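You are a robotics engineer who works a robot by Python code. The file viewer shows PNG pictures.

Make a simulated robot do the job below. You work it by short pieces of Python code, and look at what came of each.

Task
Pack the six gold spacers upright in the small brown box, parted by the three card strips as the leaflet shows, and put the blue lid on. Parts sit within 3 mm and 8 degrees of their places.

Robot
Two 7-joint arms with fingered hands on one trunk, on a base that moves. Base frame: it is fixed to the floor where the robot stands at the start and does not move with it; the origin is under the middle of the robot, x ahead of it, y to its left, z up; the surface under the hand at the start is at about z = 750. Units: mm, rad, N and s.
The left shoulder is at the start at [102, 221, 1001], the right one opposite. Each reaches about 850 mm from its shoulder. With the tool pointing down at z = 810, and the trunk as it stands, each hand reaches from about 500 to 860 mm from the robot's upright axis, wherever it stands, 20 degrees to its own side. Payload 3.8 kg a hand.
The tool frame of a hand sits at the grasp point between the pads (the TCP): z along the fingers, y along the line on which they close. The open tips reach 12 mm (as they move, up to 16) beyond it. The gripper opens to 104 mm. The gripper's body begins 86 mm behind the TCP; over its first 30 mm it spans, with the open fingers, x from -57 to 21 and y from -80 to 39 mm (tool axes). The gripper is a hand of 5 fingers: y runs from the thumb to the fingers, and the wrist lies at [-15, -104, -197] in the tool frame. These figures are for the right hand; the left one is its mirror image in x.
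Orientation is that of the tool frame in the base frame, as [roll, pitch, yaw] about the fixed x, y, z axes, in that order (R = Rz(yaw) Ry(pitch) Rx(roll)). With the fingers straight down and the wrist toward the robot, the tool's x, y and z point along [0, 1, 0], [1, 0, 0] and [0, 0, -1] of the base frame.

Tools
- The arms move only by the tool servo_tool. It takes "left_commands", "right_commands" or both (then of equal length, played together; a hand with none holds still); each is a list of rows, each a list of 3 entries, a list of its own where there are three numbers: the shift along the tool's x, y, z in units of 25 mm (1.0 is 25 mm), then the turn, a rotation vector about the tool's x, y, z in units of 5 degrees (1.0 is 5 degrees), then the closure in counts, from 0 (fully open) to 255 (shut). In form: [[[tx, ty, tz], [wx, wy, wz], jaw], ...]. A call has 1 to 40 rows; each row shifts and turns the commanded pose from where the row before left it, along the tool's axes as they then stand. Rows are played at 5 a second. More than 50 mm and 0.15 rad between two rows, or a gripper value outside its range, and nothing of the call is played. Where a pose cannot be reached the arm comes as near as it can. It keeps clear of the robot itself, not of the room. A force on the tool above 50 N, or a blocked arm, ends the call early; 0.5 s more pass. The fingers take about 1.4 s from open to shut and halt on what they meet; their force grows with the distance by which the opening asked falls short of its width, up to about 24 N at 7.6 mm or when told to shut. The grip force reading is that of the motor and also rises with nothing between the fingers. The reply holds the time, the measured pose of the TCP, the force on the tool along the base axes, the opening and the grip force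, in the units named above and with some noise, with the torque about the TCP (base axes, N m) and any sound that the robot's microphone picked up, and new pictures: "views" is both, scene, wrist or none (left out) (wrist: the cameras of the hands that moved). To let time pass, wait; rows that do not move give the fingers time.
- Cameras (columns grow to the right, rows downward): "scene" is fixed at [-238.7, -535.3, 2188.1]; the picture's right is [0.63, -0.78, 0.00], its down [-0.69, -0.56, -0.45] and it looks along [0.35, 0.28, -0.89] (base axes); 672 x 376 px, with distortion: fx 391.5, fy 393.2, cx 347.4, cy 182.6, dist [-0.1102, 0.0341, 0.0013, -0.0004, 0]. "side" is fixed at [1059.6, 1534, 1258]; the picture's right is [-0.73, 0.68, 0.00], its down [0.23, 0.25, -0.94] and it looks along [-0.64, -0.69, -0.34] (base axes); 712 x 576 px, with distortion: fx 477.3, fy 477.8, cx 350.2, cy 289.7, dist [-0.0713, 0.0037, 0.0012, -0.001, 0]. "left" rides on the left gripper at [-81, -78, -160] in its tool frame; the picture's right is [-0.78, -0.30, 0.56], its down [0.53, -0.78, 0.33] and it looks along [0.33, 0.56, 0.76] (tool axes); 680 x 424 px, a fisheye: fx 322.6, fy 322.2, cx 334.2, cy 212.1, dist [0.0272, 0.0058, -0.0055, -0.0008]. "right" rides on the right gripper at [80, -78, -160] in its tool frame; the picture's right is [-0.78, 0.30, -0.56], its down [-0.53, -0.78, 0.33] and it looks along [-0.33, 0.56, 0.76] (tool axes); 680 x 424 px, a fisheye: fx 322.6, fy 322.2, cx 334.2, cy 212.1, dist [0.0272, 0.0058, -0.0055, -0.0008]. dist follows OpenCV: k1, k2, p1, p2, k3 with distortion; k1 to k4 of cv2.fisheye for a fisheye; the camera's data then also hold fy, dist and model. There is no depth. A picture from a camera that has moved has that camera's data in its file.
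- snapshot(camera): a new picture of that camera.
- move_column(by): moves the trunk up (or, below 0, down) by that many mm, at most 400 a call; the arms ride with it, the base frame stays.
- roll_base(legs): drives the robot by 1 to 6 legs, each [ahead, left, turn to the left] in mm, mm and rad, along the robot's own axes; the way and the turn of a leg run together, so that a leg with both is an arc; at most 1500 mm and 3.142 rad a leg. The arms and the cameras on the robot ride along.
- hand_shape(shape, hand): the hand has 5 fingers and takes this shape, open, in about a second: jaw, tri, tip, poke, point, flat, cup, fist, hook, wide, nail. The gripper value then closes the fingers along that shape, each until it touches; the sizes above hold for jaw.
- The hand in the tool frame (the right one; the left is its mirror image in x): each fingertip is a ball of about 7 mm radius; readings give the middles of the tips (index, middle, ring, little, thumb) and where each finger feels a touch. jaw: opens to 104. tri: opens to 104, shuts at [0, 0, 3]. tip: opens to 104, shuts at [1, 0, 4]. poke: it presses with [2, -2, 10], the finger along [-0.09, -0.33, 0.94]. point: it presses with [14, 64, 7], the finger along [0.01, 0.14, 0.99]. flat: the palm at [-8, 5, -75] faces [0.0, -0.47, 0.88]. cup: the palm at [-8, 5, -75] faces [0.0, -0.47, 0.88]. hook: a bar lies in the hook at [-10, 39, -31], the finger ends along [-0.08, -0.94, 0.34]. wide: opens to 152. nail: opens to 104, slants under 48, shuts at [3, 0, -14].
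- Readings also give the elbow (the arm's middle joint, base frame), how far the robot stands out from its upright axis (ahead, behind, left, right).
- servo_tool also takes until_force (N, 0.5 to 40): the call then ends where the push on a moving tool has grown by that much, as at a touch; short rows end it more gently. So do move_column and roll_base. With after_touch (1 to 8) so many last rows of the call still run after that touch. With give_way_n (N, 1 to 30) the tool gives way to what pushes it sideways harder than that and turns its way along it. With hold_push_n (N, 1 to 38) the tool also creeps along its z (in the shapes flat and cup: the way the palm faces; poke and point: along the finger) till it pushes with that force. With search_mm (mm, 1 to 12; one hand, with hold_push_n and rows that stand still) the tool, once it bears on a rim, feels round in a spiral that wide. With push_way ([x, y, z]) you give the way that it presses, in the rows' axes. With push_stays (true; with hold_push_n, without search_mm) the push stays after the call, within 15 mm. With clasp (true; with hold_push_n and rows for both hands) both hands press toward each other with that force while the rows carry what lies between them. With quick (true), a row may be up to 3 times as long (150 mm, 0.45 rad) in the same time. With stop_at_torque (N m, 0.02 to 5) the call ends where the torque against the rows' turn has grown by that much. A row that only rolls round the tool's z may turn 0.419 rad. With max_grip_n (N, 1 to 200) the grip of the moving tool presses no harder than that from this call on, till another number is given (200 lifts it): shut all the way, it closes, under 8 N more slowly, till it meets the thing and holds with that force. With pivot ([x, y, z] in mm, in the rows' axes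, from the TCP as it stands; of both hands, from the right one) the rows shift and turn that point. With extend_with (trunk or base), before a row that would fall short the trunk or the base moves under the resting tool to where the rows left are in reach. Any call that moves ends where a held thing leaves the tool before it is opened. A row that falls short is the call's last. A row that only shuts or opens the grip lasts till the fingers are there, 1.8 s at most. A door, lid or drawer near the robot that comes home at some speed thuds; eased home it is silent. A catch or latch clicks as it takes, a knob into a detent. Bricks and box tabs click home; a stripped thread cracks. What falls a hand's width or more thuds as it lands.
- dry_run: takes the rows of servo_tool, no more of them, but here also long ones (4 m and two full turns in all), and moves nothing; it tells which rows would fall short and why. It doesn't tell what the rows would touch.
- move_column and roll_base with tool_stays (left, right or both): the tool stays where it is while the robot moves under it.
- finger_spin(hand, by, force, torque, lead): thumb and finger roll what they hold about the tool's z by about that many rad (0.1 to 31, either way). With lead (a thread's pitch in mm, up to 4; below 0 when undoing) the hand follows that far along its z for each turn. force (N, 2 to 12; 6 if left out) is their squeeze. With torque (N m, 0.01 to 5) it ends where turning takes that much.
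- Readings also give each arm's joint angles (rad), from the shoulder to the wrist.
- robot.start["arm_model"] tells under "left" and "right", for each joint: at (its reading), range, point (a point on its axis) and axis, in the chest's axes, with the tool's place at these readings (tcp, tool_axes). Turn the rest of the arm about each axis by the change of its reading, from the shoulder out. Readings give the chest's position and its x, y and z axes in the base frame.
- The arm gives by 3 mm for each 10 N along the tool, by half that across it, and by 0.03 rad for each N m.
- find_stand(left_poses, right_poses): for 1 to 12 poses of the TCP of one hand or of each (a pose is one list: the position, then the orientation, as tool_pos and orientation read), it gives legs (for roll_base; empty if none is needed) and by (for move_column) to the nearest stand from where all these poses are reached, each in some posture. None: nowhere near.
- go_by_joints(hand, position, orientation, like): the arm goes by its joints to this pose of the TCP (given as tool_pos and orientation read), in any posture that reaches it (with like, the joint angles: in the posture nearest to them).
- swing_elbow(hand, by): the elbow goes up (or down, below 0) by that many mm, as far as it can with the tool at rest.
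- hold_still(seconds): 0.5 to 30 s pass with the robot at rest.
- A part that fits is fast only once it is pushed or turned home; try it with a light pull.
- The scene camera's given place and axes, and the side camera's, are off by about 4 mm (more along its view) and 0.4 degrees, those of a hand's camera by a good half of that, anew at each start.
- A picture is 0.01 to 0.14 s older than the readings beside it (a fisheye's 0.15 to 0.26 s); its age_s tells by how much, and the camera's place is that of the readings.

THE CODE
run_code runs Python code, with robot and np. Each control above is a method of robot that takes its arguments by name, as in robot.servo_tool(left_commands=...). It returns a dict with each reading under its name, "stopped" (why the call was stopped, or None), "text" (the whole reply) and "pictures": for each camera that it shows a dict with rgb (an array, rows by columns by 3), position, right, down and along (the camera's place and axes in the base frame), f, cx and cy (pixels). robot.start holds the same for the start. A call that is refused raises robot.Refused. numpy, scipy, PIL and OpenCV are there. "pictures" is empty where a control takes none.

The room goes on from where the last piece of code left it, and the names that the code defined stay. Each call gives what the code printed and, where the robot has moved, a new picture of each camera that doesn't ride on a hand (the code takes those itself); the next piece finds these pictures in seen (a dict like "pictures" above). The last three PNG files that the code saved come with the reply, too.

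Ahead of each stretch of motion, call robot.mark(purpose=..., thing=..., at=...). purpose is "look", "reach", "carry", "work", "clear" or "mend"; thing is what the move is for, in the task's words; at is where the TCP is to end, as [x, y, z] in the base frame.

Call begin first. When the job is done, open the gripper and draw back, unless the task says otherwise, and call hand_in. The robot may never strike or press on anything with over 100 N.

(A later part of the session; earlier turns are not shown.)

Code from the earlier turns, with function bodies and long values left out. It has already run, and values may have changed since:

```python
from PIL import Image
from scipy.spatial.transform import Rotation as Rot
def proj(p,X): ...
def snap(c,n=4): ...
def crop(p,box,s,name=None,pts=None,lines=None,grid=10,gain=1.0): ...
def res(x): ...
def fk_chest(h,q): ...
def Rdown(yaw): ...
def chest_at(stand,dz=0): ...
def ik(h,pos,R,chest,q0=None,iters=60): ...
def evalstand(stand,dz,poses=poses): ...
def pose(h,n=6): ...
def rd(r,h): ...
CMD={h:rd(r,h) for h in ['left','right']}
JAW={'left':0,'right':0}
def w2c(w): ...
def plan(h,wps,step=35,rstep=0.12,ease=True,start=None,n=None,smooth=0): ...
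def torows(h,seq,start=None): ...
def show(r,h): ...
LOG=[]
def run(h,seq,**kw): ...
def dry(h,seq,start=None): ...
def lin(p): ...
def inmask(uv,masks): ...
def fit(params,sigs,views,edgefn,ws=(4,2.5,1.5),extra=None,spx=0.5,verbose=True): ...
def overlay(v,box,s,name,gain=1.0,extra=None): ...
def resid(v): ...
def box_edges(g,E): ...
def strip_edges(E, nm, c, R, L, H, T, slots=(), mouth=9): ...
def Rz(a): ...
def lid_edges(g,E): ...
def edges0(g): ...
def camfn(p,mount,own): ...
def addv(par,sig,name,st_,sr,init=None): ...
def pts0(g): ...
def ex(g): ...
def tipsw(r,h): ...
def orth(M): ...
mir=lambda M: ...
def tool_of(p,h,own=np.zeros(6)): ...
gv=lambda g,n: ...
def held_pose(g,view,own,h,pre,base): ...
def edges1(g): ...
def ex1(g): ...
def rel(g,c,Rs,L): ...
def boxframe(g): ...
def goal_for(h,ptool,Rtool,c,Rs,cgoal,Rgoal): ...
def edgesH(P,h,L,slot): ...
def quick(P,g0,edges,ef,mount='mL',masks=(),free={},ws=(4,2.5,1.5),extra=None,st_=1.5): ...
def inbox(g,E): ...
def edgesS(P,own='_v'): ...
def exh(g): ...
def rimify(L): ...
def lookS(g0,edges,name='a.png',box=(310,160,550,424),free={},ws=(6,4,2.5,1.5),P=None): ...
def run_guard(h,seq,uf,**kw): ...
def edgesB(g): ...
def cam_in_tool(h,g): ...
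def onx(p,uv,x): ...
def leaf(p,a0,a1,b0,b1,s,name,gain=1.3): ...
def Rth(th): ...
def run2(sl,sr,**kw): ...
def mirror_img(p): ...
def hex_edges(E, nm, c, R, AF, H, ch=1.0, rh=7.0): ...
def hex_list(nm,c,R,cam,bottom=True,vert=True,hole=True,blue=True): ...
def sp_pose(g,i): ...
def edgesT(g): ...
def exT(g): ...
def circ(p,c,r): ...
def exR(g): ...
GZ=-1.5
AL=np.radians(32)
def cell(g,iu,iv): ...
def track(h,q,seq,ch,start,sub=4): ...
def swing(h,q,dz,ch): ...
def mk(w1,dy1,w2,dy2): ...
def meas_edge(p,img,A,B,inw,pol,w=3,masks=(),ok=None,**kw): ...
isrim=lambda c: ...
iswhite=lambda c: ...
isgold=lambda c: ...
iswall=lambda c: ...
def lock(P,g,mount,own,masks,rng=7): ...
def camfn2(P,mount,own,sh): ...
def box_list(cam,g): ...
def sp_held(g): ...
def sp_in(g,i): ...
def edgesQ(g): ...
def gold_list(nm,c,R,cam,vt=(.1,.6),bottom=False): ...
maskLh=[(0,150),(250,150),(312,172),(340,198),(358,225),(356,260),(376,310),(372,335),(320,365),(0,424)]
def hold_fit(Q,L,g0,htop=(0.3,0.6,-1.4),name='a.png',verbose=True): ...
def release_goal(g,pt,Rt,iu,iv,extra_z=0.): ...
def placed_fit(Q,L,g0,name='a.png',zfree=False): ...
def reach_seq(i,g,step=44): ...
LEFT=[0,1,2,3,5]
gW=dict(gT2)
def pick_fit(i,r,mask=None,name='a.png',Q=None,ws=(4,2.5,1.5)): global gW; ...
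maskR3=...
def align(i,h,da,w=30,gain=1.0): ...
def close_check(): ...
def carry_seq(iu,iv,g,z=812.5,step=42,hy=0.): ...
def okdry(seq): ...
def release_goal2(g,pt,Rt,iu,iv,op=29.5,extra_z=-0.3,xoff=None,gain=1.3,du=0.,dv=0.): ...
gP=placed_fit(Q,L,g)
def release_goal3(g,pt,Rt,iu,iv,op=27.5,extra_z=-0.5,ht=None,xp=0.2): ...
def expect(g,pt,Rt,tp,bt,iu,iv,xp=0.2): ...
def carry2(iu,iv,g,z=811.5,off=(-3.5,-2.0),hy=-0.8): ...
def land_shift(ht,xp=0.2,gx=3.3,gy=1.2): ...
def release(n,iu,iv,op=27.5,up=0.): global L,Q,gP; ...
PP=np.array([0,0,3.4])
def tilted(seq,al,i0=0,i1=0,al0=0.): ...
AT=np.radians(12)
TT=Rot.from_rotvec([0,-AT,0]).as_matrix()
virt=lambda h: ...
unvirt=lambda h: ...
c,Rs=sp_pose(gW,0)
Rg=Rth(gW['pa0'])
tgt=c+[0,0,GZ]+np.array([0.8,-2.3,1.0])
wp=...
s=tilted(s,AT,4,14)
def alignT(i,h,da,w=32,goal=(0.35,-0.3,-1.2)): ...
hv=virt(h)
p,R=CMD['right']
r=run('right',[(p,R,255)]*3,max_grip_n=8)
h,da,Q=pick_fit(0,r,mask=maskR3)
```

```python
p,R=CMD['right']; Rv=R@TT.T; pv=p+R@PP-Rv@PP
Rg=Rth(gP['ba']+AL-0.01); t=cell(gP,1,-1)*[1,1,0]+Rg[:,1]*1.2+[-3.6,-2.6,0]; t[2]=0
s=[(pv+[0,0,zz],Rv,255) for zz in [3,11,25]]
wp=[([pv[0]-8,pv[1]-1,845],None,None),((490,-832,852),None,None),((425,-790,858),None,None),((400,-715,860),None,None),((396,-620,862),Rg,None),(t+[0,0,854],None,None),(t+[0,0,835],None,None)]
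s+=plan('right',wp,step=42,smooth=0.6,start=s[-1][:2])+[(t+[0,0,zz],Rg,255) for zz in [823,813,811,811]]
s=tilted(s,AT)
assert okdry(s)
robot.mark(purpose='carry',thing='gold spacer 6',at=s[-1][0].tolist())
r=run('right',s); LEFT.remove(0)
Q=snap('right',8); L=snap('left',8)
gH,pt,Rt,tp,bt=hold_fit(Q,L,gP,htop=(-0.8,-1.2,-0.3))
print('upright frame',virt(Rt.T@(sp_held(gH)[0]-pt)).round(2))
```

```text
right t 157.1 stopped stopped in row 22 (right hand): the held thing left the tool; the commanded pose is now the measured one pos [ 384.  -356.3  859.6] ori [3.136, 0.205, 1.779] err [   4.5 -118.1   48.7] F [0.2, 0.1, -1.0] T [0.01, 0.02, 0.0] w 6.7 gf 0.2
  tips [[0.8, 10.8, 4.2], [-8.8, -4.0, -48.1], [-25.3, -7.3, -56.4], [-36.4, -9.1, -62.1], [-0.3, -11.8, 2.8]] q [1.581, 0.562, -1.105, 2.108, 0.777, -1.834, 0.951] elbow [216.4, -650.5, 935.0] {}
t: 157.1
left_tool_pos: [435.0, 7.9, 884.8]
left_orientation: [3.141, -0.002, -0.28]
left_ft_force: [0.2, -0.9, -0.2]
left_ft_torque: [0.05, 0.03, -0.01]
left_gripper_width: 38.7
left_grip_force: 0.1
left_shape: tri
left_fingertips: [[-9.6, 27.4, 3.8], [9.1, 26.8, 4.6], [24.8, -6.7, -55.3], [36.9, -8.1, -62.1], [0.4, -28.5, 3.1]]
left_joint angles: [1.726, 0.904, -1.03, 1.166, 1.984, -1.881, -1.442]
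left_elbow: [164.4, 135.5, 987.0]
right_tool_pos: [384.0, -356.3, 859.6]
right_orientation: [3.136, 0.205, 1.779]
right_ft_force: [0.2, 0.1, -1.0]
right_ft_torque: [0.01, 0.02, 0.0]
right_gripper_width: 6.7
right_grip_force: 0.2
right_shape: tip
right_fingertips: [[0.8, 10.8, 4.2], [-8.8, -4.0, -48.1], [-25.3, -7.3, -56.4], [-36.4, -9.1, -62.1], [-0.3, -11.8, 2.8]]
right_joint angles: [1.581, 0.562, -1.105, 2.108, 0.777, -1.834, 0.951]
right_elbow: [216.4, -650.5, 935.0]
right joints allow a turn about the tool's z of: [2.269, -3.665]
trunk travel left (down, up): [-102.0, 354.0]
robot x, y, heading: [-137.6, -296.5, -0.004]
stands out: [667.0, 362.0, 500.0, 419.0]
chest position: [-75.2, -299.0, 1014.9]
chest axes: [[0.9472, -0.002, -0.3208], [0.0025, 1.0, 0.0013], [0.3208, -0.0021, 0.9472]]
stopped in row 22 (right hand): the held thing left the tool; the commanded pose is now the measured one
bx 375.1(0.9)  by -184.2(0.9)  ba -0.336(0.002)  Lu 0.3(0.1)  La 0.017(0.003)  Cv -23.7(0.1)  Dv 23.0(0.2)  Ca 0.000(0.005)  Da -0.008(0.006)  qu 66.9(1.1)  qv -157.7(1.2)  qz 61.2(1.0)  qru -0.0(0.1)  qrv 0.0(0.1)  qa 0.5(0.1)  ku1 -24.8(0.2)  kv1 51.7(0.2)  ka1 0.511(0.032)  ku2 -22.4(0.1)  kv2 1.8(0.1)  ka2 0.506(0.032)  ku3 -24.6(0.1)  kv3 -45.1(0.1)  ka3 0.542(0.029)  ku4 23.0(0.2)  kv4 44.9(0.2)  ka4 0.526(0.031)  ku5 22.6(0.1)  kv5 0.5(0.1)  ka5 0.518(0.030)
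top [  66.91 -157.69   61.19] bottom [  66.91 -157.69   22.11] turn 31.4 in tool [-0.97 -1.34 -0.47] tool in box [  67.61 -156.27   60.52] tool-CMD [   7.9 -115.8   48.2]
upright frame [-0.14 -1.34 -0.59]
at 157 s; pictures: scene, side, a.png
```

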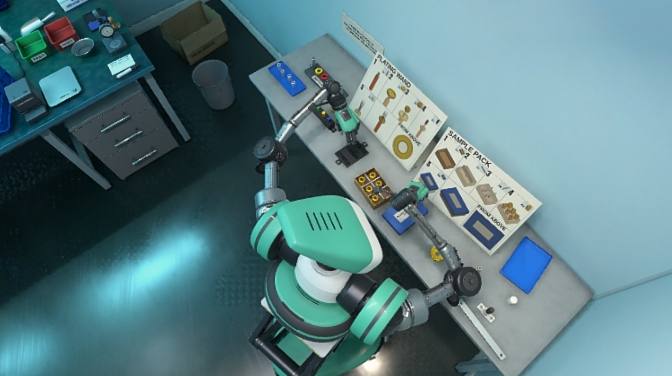

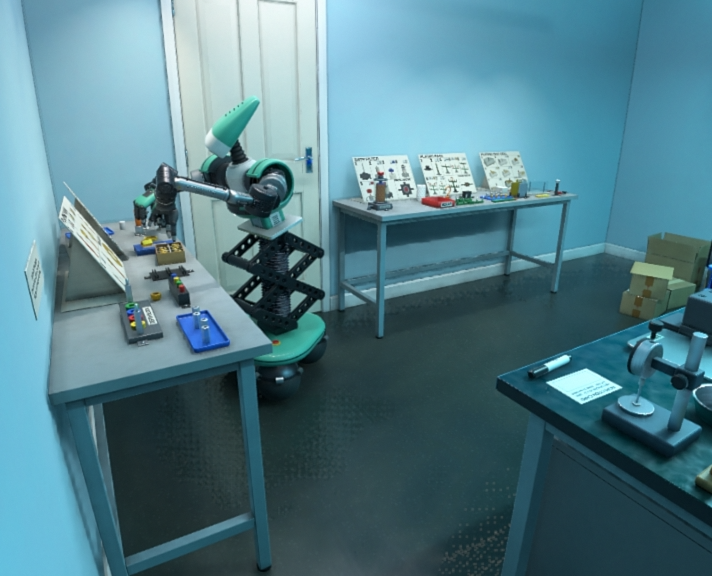

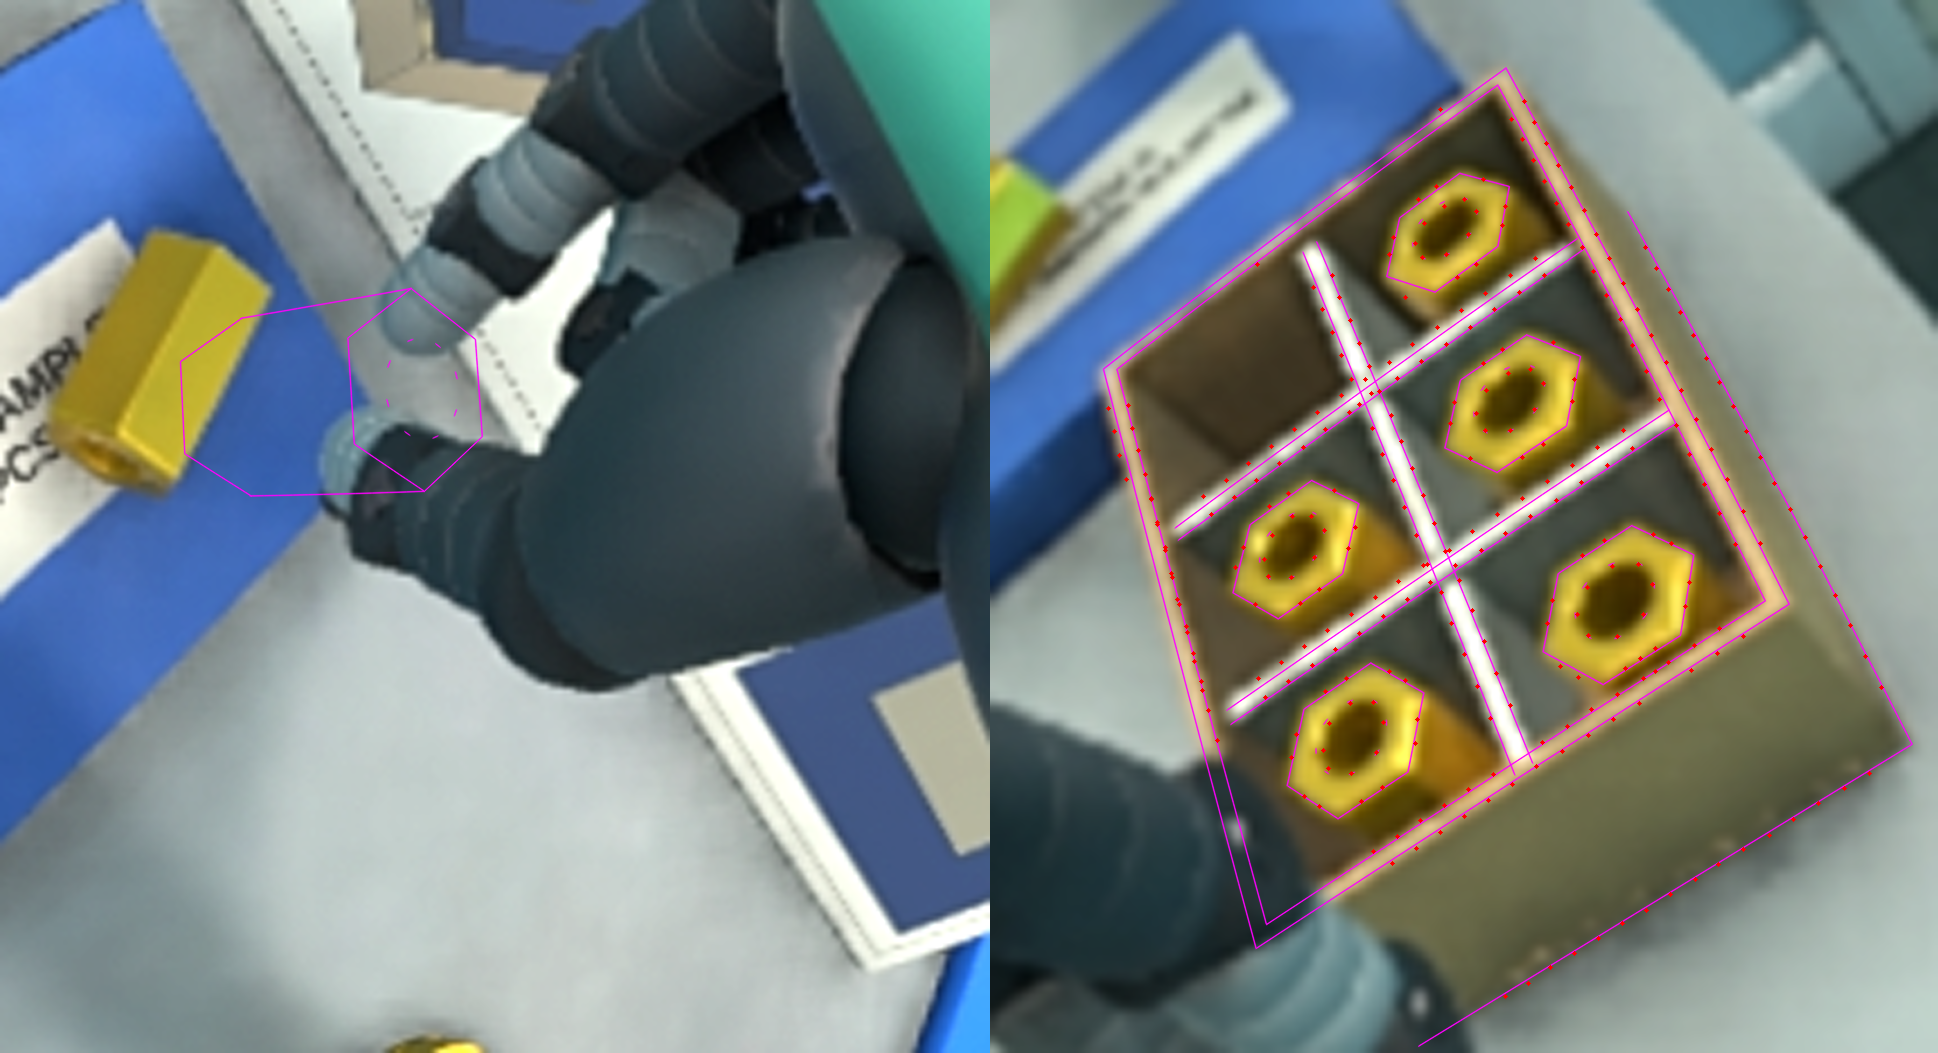

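```python
r=LOG[-1]; pm,Rm=rd(r,'right'); CMD['right']=(pm,Rm); print(pm,Rm, JAW)
print([l for l in r['text'].split('\n') if 'sound' in l.lower() or 'thud' in l.lower()])
Q=snap('right',8); L=snap('left',8); S=snap('scene',8)
Image.fromarray(Q['rgb'].astype(np.uint8)).resize((1700,1060),Image.LANCZOS).save('a.png')
Image.fromarray(L['rgb'].astype(np.uint8)).resize((1700,1060),Image.LANCZOS).save('b.png')
crop(S,(340,150,560,330),7,'c.png',1.1)
```

```text
[ 384.  -356.3  859.6] [[-0.20237455  0.97815317  0.04754907]
 [ 0.95791699  0.20781336 -0.19801176]
 [-0.20356716  0.00547552 -0.97904567]] {'left': 156.92307692307693, 'right': 255}
[]
Traceback (most recent call last):
  File "code94", line 6, in <module>
    crop(S,(340,150,560,330),7,'c.png',1.1)
    ~~~~^^^^^^^^^^^^^^^^^^^^^^^^^^^^^^^^^^^
  File "code4", line 15, in crop
    for X in pts: cv2.circle(a,f(proj(p,X)),48,(255,0,255),1,cv2.LINE_AA,shift=4)
             ^^^
TypeError: 'float' object is not iterable
at 157 s; pictures: a.png, b.png
```

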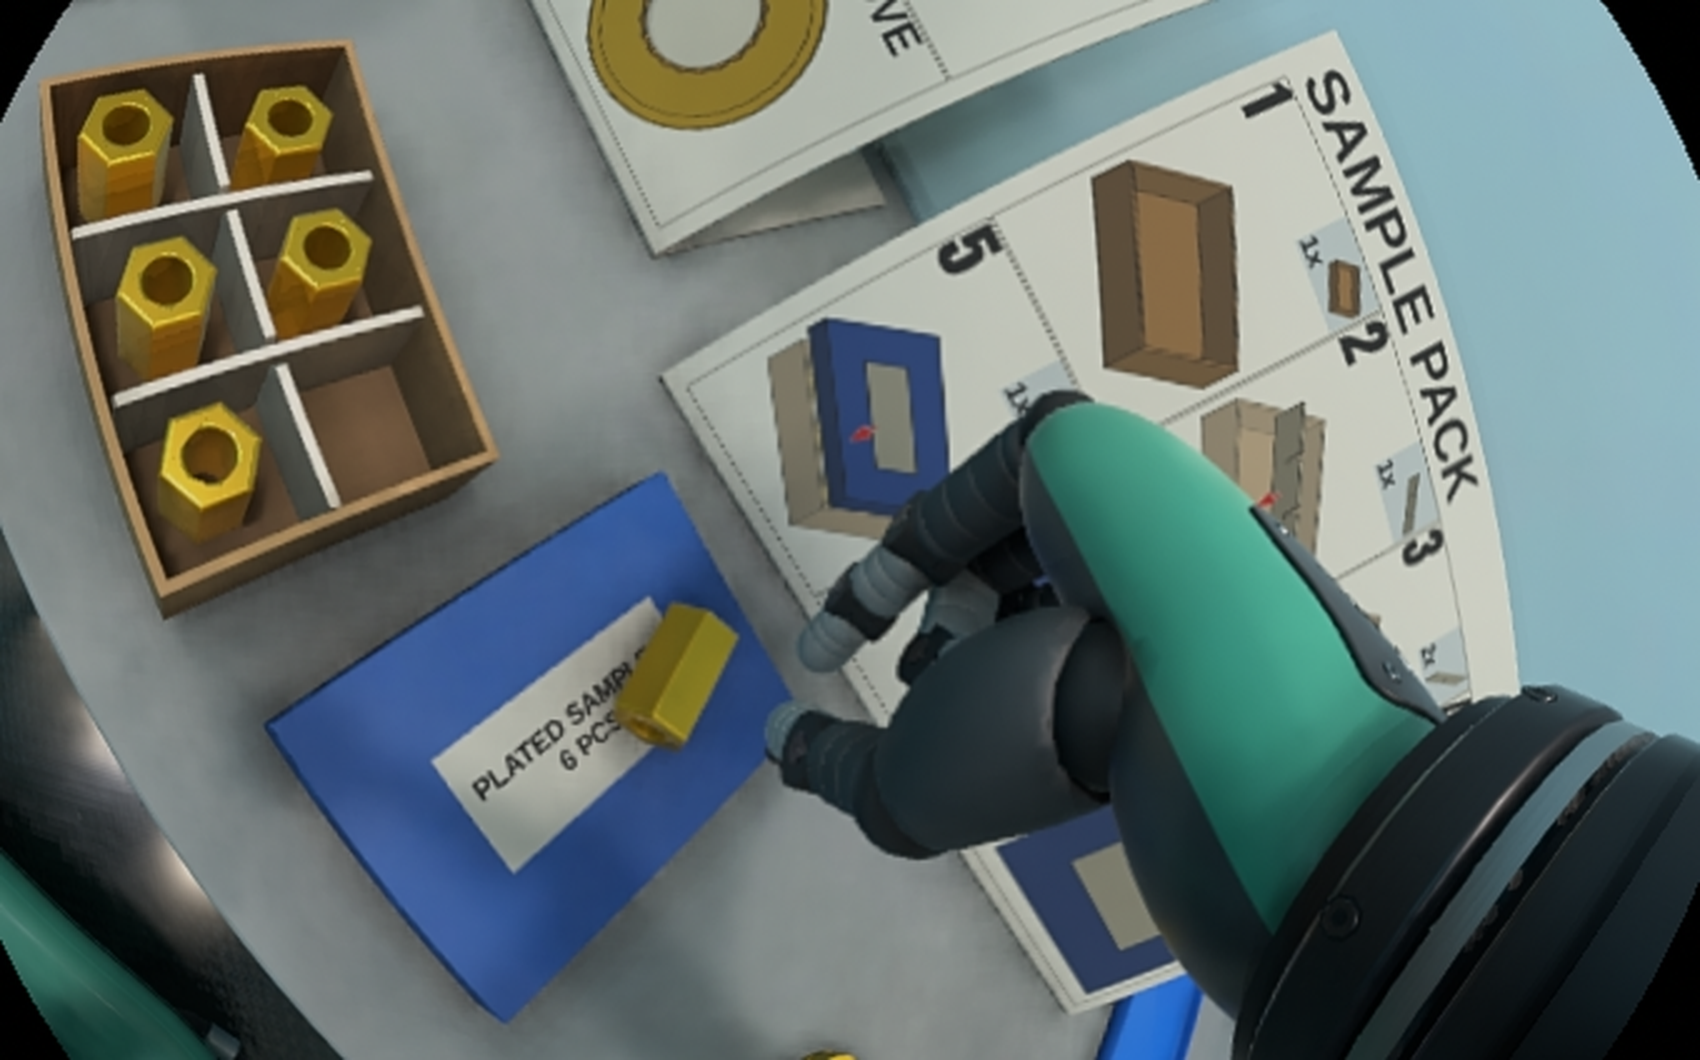

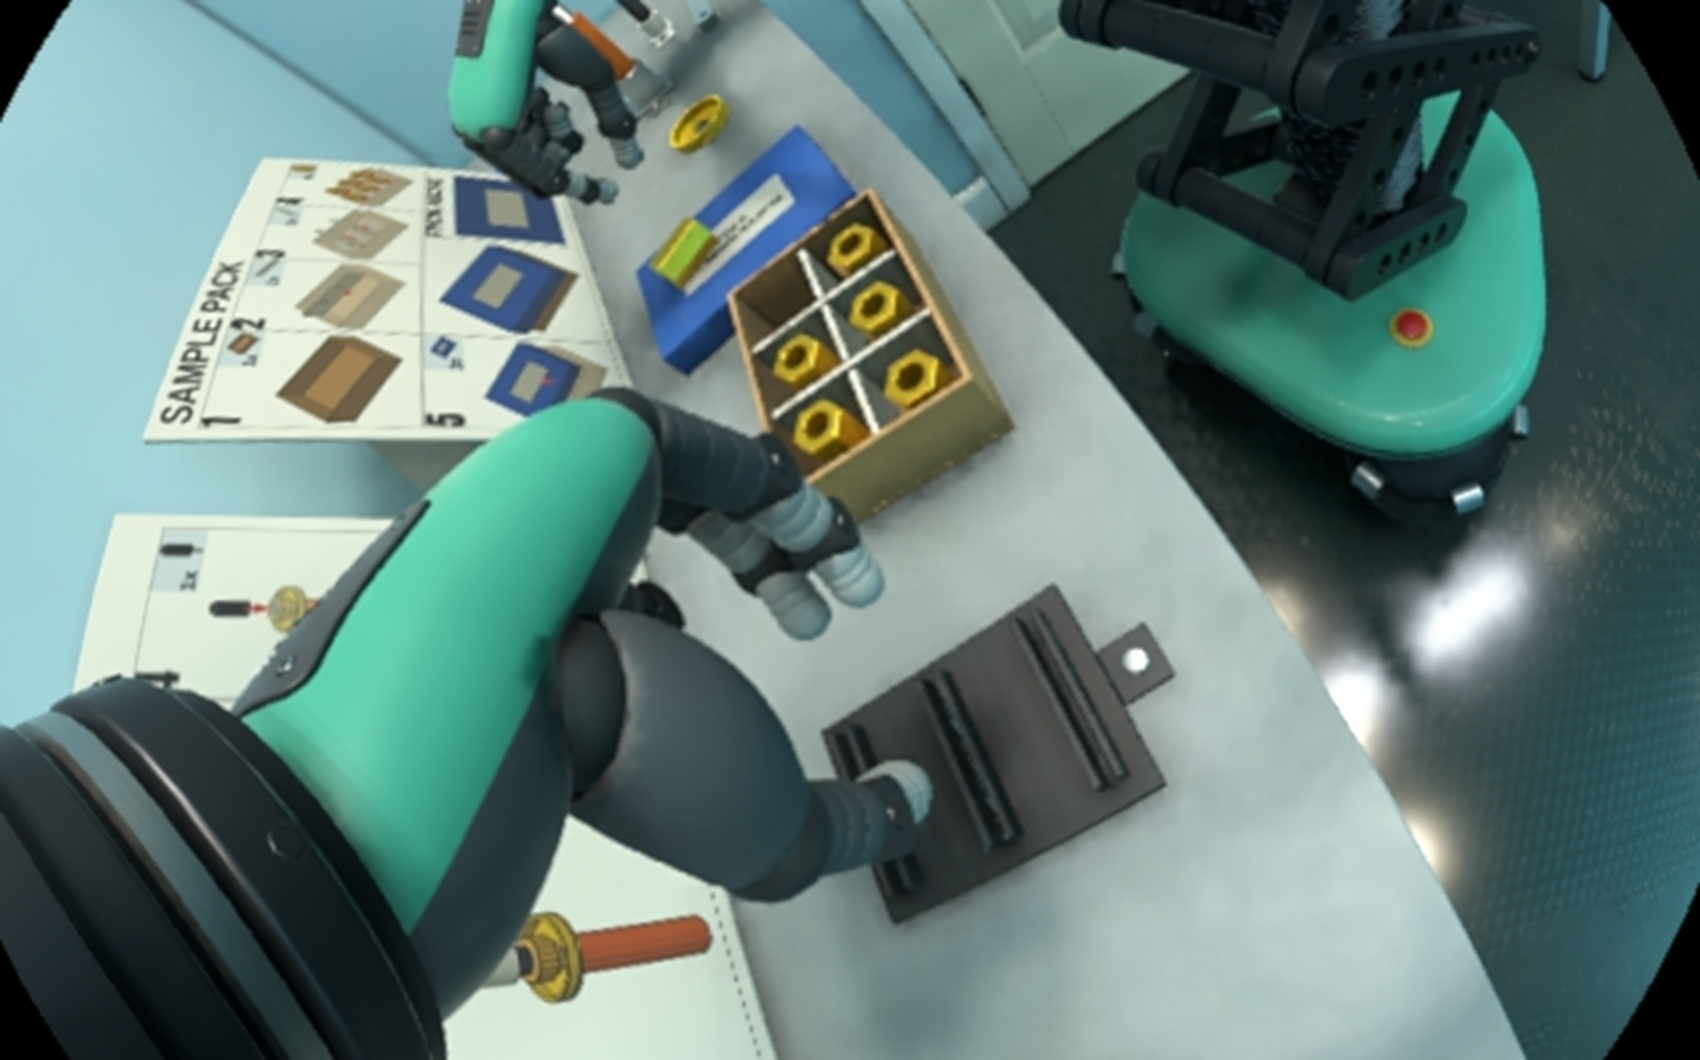

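```python
crop(Q,(235,230,310,310),12,'a.png'); crop(L,(252,80,295,122),20,'b.png')
print({k:round(float(v),3) for k,v in gP.items()})
```

```text
{'bx': 375.502, 'by': -184.03, 'ba': -0.337, 'bL': 143.486, 'bW': 96.626, 'bz': 798.641, 'lx': 366.777, 'ly': -346.848, 'lL': 151.954, 'lW': 105.043, 'lz': 776.131, 'sa': -0.242, 'sz': 796.472, 'Ll': 136.171, 'Ls': 89.175, 'x0': 500.631, 'y0': -19.6, 'x1': 456.93, 'y1': -9.329, 'x2': 413.112, 'y2': 1.569, 'la': -0.224, 'bH': 44.963, 'bt': 2.863, 'bf': 3.928, 'lH': 22.473, 'sH': 36.279, 'sT': 3.29, 'slot': 23.368, 'mouth': 7.935, 'mL0': -1.135, 'mL1': -2.784, 'mL2': 0.441, 'mL3': 0.002, 'mL4': 0.0, 'mL5': -0.004, 'mR0': -0.138, 'mR1': -1.598, 'mR2': 0.886, 'mR3': -0.002, 'mR4': 0.003, 'mR5': -0.001, '_a0': 1.254, '_a1': -0.342, '_a2': -0.941, '_a3': -0.0, '_a4': -0.0, '_a5': 0.0, '_b0': 0.678, '_b1': 0.805, '_b2': 0.206, '_b3': -0.0, '_b4': -0.0, '_b5': -0.0, '_c0': -0.968, '_c1': -0.748, '_c2': -0.349, '_c3': -0.0, '_c4': 0.0, '_c5': 0.0, '_d0': -0.29, '_d1': -0.684, '_d2': -0.777, '_d3': -0.001, '_d4': 0.0, '_d5': -0.0, '_e0': -1.28, '_e1': 0.634, '_e2': -0.198, '_e3': -0.0, '_e4': 0.0, '_e5': 0.0, '_f0': 1.178, '_f1': -0.451, '_f2': 0.575, '_f3': 0.0, '_f4': -0.0, '_f5': -0.001, '_g0': -0.302, '_g1': -0.219, '_g2': 0.11, '_g3': -0.0, '_g4': -0.0, '_g5': -0.001, '_h0': -0.847, '_h1': 1.049, '_h2': 1.476, '_h3': -0.0, '_h4': 0.0, '_h5': 0.002, 'hx': -22.697, 'hy': -0.014, 'hz': -7.964, 'hrx': 0.089, 'hry': 0.003, 'hrz': 0.0, '_v0': 0.651, '_v1': -0.301, '_v2': -2.805, '_v3': -0.0, '_v4': -0.0, '_v5': 0.001, 'Lu': 0.389, 'Lv': -1.0, 'Lz': -4.637, 'La': 0.017, '_p0': -0.27, '_p1': 0.714, '_p2': -0.263, '_p3': 0.0, '_p4': -0.0, '_p5': -0.0, '_q0': 0.127, '_q1': 0.506, '_q2': 0.87, '_q3': 0.0, '_q4': 0.0, '_q5': -0.0, 'Cu': 0.3,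 'Cv': -24.112, 'Ca': 0.0, 'px0': 544.437, 'py0': -824.748, 'pa0': 0.514, 'px1': 483.836, 'py1': -816.444, 'pa1': 0.142, 'px2': 516.466, 'py2': -866.59, 'pa2': 0.228, 'px3': 448.156, 'py3': -783.717, 'pa3': 0.479, 'px4': 420.744, 'py4': -822.598, 'pa4': 0.272, 'px5': 441.132, 'py5': -870.945, 'pa5': 0.187, 'pz': 795.99, 'AF': 23.655, 'pH': 39.081, 'rh': 6.74, 'Du': 0.0, 'Dv': 22.525, 'Da': -0.006, '_w0': -0.146, '_w1': 0.089, '_w2': -0.505, '_w3': 0.001, '_w4': 0.0, '_w5': -0.001, 'ku1': -24.798, 'kv1': 51.409, 'ka1': 0.521, 'kz': -1.565, 'ku2': -22.371, 'kv2': 1.918, 'ka2': 0.495, 'ku3': -24.798, 'kv3': -45.107, 'ka3': 0.539, 'ku4': 23.024, 'kv4': 44.861, 'ka4': 0.526, 'ku5': 22.751, 'kv5': 0.492, 'ka5': 0.524}
at 157 s; pictures: a.png, b.png
```

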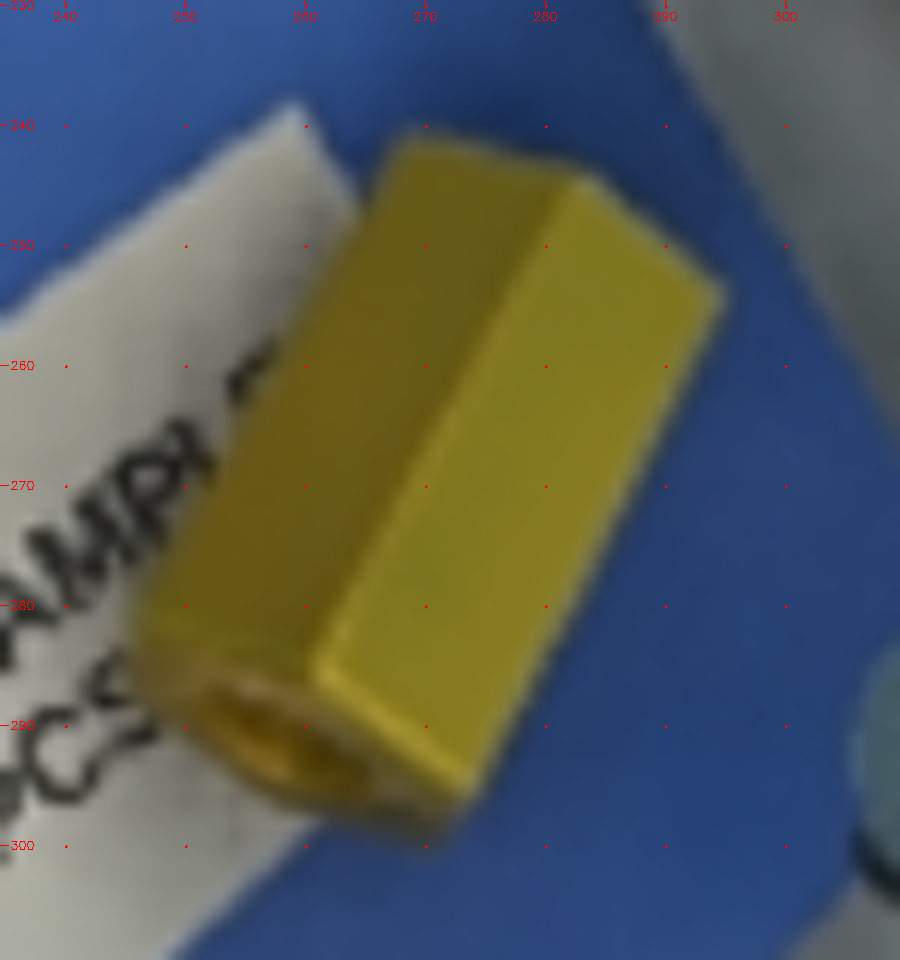

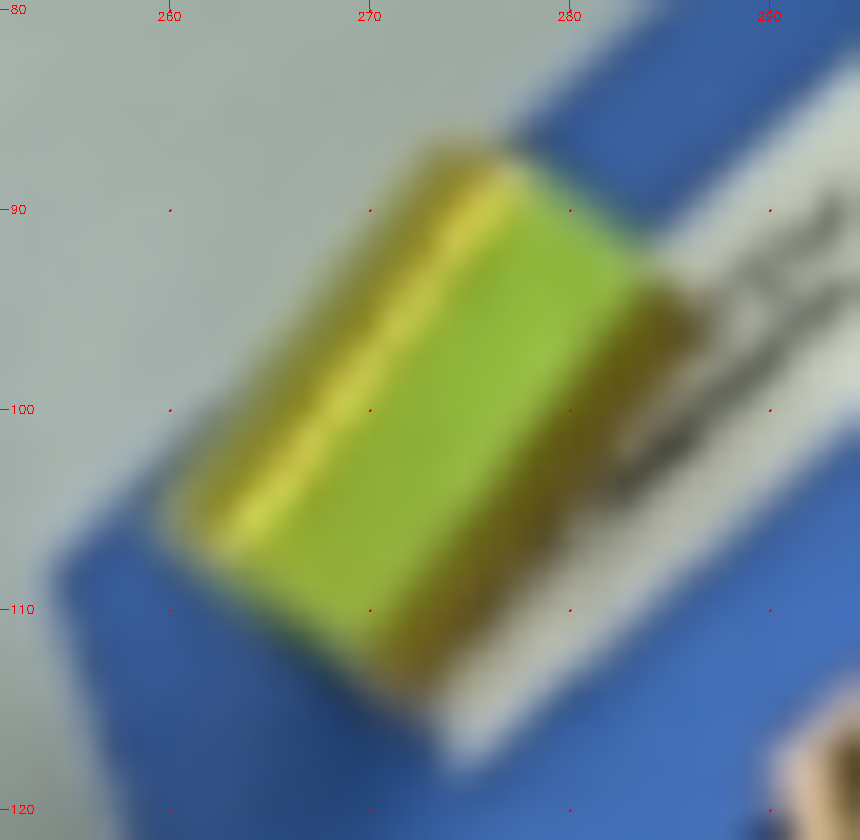

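```python
from scipy.optimize import least_squares
maskX=[(315,255),(410,150),(680,150),(680,424),(440,424),(340,350),(300,300)]
def lidfit(Q,L,g0,mQ,boxQ=True,name=None):
    par={k:v for k,v in g0.items() if k[0]!='q'}; sg=dict(bx=1.5,by=1.5,ba=.015,lx=3,ly=3,la=.03)
    addv(par,sg,'_v',1.5,.0015); addv(par,sg,'_w',1.5,.0015)
    V=[]
    LE=[('lo_'+k,dict(pol=0)) for k in ['far','right','near','left']]
    for P,m,own,mk_ in [(Q,'mR','_v',mQ),(L,'mL','_w',[maskLh])]:
        sh=lock(P,par,m,own,mk_); V.append(dict(p=P,cam=camfn2(P,m,own,sh),masks=mk_,edges=box_list(P['position'],par)+(LE if m=='mR' else []),sh=sh))
    g=fit(par,sg,V,edgesQ,ws=(4,2.5,1.5))
    return g,V
gL,V=lidfit(Q,L,gP,[maskX])
def lying(x,z0):
    a=np.array([np.cos(x[2]),np.sin(x[2]),0]); b=np.array([-a[1],a[0],0]); c=np.array([x[0],x[1],z0+11.83])
    return lambda e,ang:c+a*19.54*e+13.66*(np.cos(np.radians(ang))*b+np.sin(np.radians(ang))*np.array([0,0,1]))
obs=[(0,1,60,(283.3,243.8)),(0,1,120,(295,254)),(0,-1,60,(260.7,286)),(0,-1,120,(273.3,296.2)),(0,1,0,(267.5,240)),(0,-1,0,(245.3,281)),
     (1,1,120,(259.3,105.5)),(1,1,60,(263,107.5)),(1,-1,120,(273.5,86)),(1,-1,60,(277.3,88)),(1,-1,0,(284,93)),(1,1,0,(270,112.5))]
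def res(x):
    f=lying(x,x[3]); return np.concatenate([proj(V[k]['q'],f(e,an))-uv for k,e,an,uv in obs])
so=least_squares(res,[390,-360,0,776]); print(so.x.round(3),so.fun.round(1))
xs=so.x
overlay(V[0],(0,0,340,424),2.5,'a.png',1.2)
print(robot.start['arm_model']['right'])
```

```text
bx 375.1(0.9)  by -184.2(0.9)  ba -0.336(0.002)  lx 368.2(0.9)  ly -344.3(0.9)  la -0.223(0.003)
[ 3.97682e+02 -3.54575e+02  1.40000e-01  7.75488e+02] [-0.4 -0.3 -0.2 -0.1 -0.3 -0.2  0.5 -0.3  0.8  0.4  0.   0.3 -0.2  0.1
 -0.3  0.1  0.4 -0.   0.5 -0.4  0.8 -0.3 -0.2  0.2]
{'at': [-0.00017, 1.20847, 1.40167, 1.99491, 1.54217, -2.0101, 0.07348], 'range': [[-1.15192, 2.96706], [-0.40143, 2.56563], [-2.56563, 2.56563], [0.03491, 2.51327], [-2.86234, 2.86234], [-2.00713, 2.00713], [-3.00197, 3.00197]], 'point': [[39.6, -151.9, 0.2], [39.6, -221.0, 0.2], [39.6, -302.9, -30.8], [44.6, -504.4, -76.0], [62.7, -526.9, 29.1], [96.9, -512.1, 249.0], [142.5, -512.1, 218.2]], 'axis': [[0.0, -1.0, 0.0001], [-1.0, 0.0, -0.0001], [0.0, -0.9351, -0.3544], [-0.9857, -0.0596, 0.1573], [0.1533, 0.0664, 0.9859], [0.0411, -0.9973, 0.0608], [0.8284, 0.0, -0.5601]], 'slides': [False, False, False, False, False, False, False], 'tcp': [259.7, -497.1, 96.3], 'tool_axes': [[0.0, 1.0, 0.0], [0.9459, 0.0, 0.3245], [0.3245, 0.0, -0.9459]]}
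at 157 s; pictures: a.png
```

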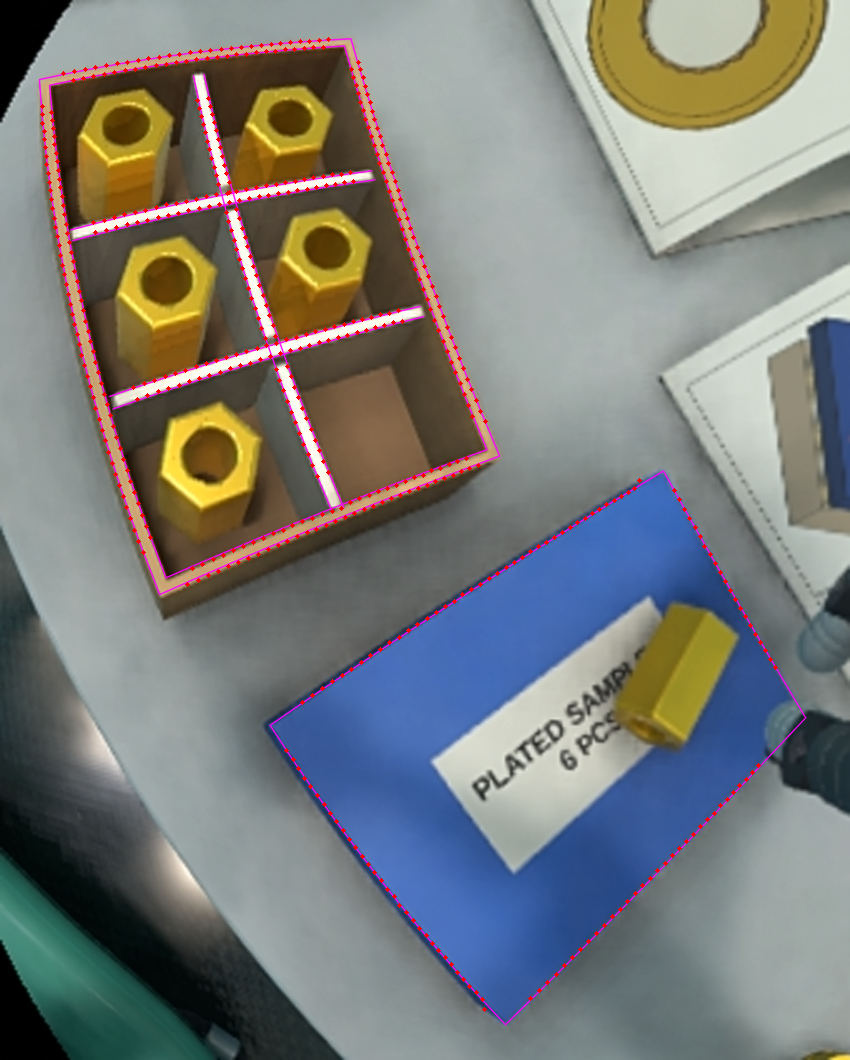

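```python
def pose_at(P,th,al):
    R=Rth(th)@Rot.from_rotvec([0,-al,0]).as_matrix(); return np.array(P,float)-R@PP,R
a6=np.array([np.cos(xs[2]),np.sin(xs[2]),0]); TH6=xs[2]+np.pi/2; A0=np.radians(50)
OFF6=np.array([-3.3,-1.8,-1.2])     # command minus measured place, as found at the box
Pg=np.array([xs[0],xs[1],775.6+11.83-0.4])-a6*10.0+OFF6
ph,Rh=pose_at(Pg+[0,0,20],TH6,A0); p,R=CMD['right']
s1=plan('right',[(ph+[0,0,14],Rh,w2c(46)),(ph,Rh,None)],step=30,rstep=0.135)
s1=[(a,b,w2c(46)) for a,b,c in s1]; s1+=[s1[-1]]
s2=[pose_at(Pg+[0,0,z],TH6,A0)+(w2c(40),) for z in [8,0]]
s3=[]
for ph_ in np.radians(np.linspace(7,80,11)):
    hgt=11.83*np.cos(ph_)+29.5*np.sin(ph_)
    s3.append(pose_at(Pg+[0,0,hgt-11.83+2],TH6,A0-ph_)+(255,))
s=s1+s2+s3; r=LOG[-1]; ch=(np.array(r['chest position']),np.array(r['chest axes']))
tr=track('right',r['right_joint angles'],s,ch,CMD['right'])
for k in range(0,len(s),2):
    p_,R_,_=s[k]; w=p_+R_@[-15,-104,-197]; el=tr[k][1]; X=np.linspace(el,w,30)
    print(k,tr[k][0].round(2),'elbow',el.round(0),'wrist',w.round(0),'cam',(p_+R_@[80,-78,-160]).round(0),'post',np.linalg.norm(X-[304,-680,890],axis=1).min().round(0))
print(len(s1),okdry(s))
```

```text
0 [ 1.58  0.57 -1.11  2.12  0.77 -1.81  0.92] elbow [ 212. -657.  934.] wrist [ 273. -355. 1052.] cam [ 278. -267.  996.] post 104.0
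2 [ 1.57  0.65 -1.15  2.2   0.72 -1.68  0.77] elbow [ 201. -676.  933.] wrist [ 258. -368. 1037.] cam [ 251. -283.  976.] post 112.0
4 [ 1.55  0.74 -1.18  2.28  0.68 -1.5   0.58] elbow [ 185. -698.  933.] wrist [ 245. -387. 1020.] cam [ 226. -309.  952.] post 125.0
6 [ 1.53  0.85 -1.21  2.34  0.66 -1.3   0.37] elbow [ 164. -721.  934.] wrist [ 238. -408. 1004.] cam [ 209. -340.  928.] post 139.0
8 [ 1.51  0.95 -1.24  2.37  0.68 -1.08  0.14] elbow [ 143. -742.  938.] wrist [ 237. -430.  988.] cam [ 202. -376.  906.] post 151.0
10 [ 1.51  1.05 -1.28  2.37  0.75 -0.86 -0.14] elbow [ 122. -759.  945.] wrist [ 242. -453.  975.] cam [ 204. -413.  885.] post 156.0
12 [ 1.54  1.12 -1.34  2.35  0.92 -0.66 -0.5 ] elbow [ 107. -771.  955.] wrist [ 252. -475.  963.] cam [ 215. -449.  868.] post 153.0
14 [ 1.53  1.13 -1.38  2.32  0.95 -0.59 -0.63] elbow [ 103. -773.  953.] wrist [ 257. -481.  946.] cam [ 220. -460.  850.] post 147.0
16 [ 1.5   1.13 -1.39  2.32  0.91 -0.57 -0.62] elbow [ 102. -772.  948.] wrist [ 257. -481.  934.] cam [ 220. -460.  838.] post 144.0
18 [ 1.57  1.09 -1.4   2.26  1.13 -0.64 -0.7 ] elbow [ 114. -766.  955.] wrist [ 275. -478.  948.] cam [ 227. -459.  856.] post 138.0
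20 [ 1.66  1.   -1.38  2.11  1.51 -0.84 -0.81] elbow [ 141. -750.  965.] wrist [ 318. -472.  981.] cam [ 249. -456.  904.] post 130.0
22 [ 1.71  0.88 -1.35  1.91  1.76 -1.05 -0.84] elbow [ 168. -727.  969.] wrist [ 366. -465. 1001.] cam [ 280. -451.  943.] post 121.0
24 [ 1.74  0.75 -1.35  1.68  1.94 -1.25 -0.85] elbow [ 193. -698.  970.] wrist [ 417. -458. 1007.] cam [ 318. -446.  971.] post 113.0
26 [ 1.75  0.61 -1.37  1.42  2.09 -1.45 -0.84] elbow [ 216. -664.  969.] wrist [ 466. -451.  997.] cam [ 362. -440.  987.] post 109.0
28 [ 1.74  0.46 -1.39  1.13  2.2  -1.65 -0.82] elbow [ 234. -623.  965.] wrist [ 511. -445.  973.] cam [ 408. -433.  989.] post 114.0
16 True
at 157 s; pictures: scene, side
```

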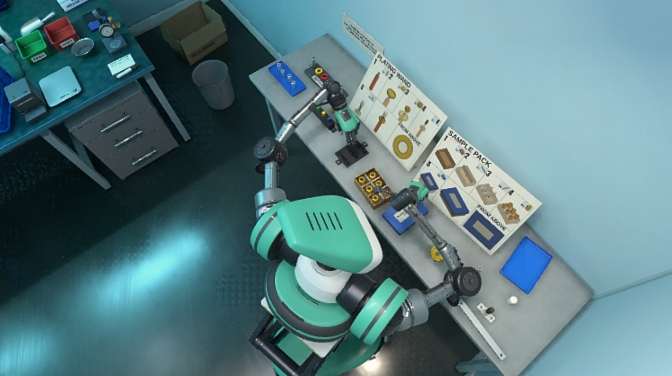

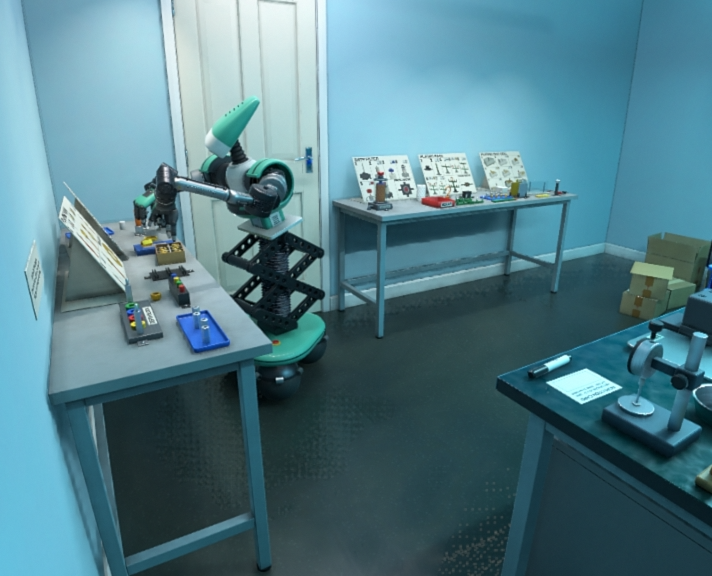

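```python
A0=np.radians(55)
ph,Rh=pose_at(Pg+[0,0,16],TH6,A0)
s1=plan('right',[(ph+[0,0,16],Rh,w2c(46)),(ph,Rh,None)],step=30,rstep=0.135)
s1=[(a,b,w2c(46)) for a,b,c in s1]; s1+=[s1[-1]]*2
assert okdry(s1)
robot.mark(purpose='mend',thing='gold spacer 6',at=ph.tolist())
r=run('right',s1)
Q=snap('right',8); L=snap('left',8)
Image.fromarray(Q['rgb'].astype(np.uint8)).resize((1700,1060),Image.LANCZOS).save('a.png')
crop(L,(230,20,400,200),6,'b.png')
```

```text
right t 160.7 stopped None pos [ 381.7 -358.8  802.1] ori [3.141, 0.953, -3.003] err [-0.  -0.6 -1.7] F [-0.3, 0.4, -0.1] T [0.01, -0.03, 0.0] w 44.5 gf 0.1
  tips [[-0.1, 29.8, 4.4], [-8.3, -4.1, -47.2], [-25.6, -6.9, -55.3], [-36.4, -9.1, -62.1], [0.1, -30.6, 3.4]] q [1.499, 1.159, -1.429, 2.349, 0.749, -0.517, -0.532] elbow [99.6, -777.9, 950.0] {'left_mean force': [-0.43, 0.42, 0.11], 'right_mean force': [0.22, 0.03, -0.46]}
at 161 s; pictures: scene, side, a.png, b.png
```

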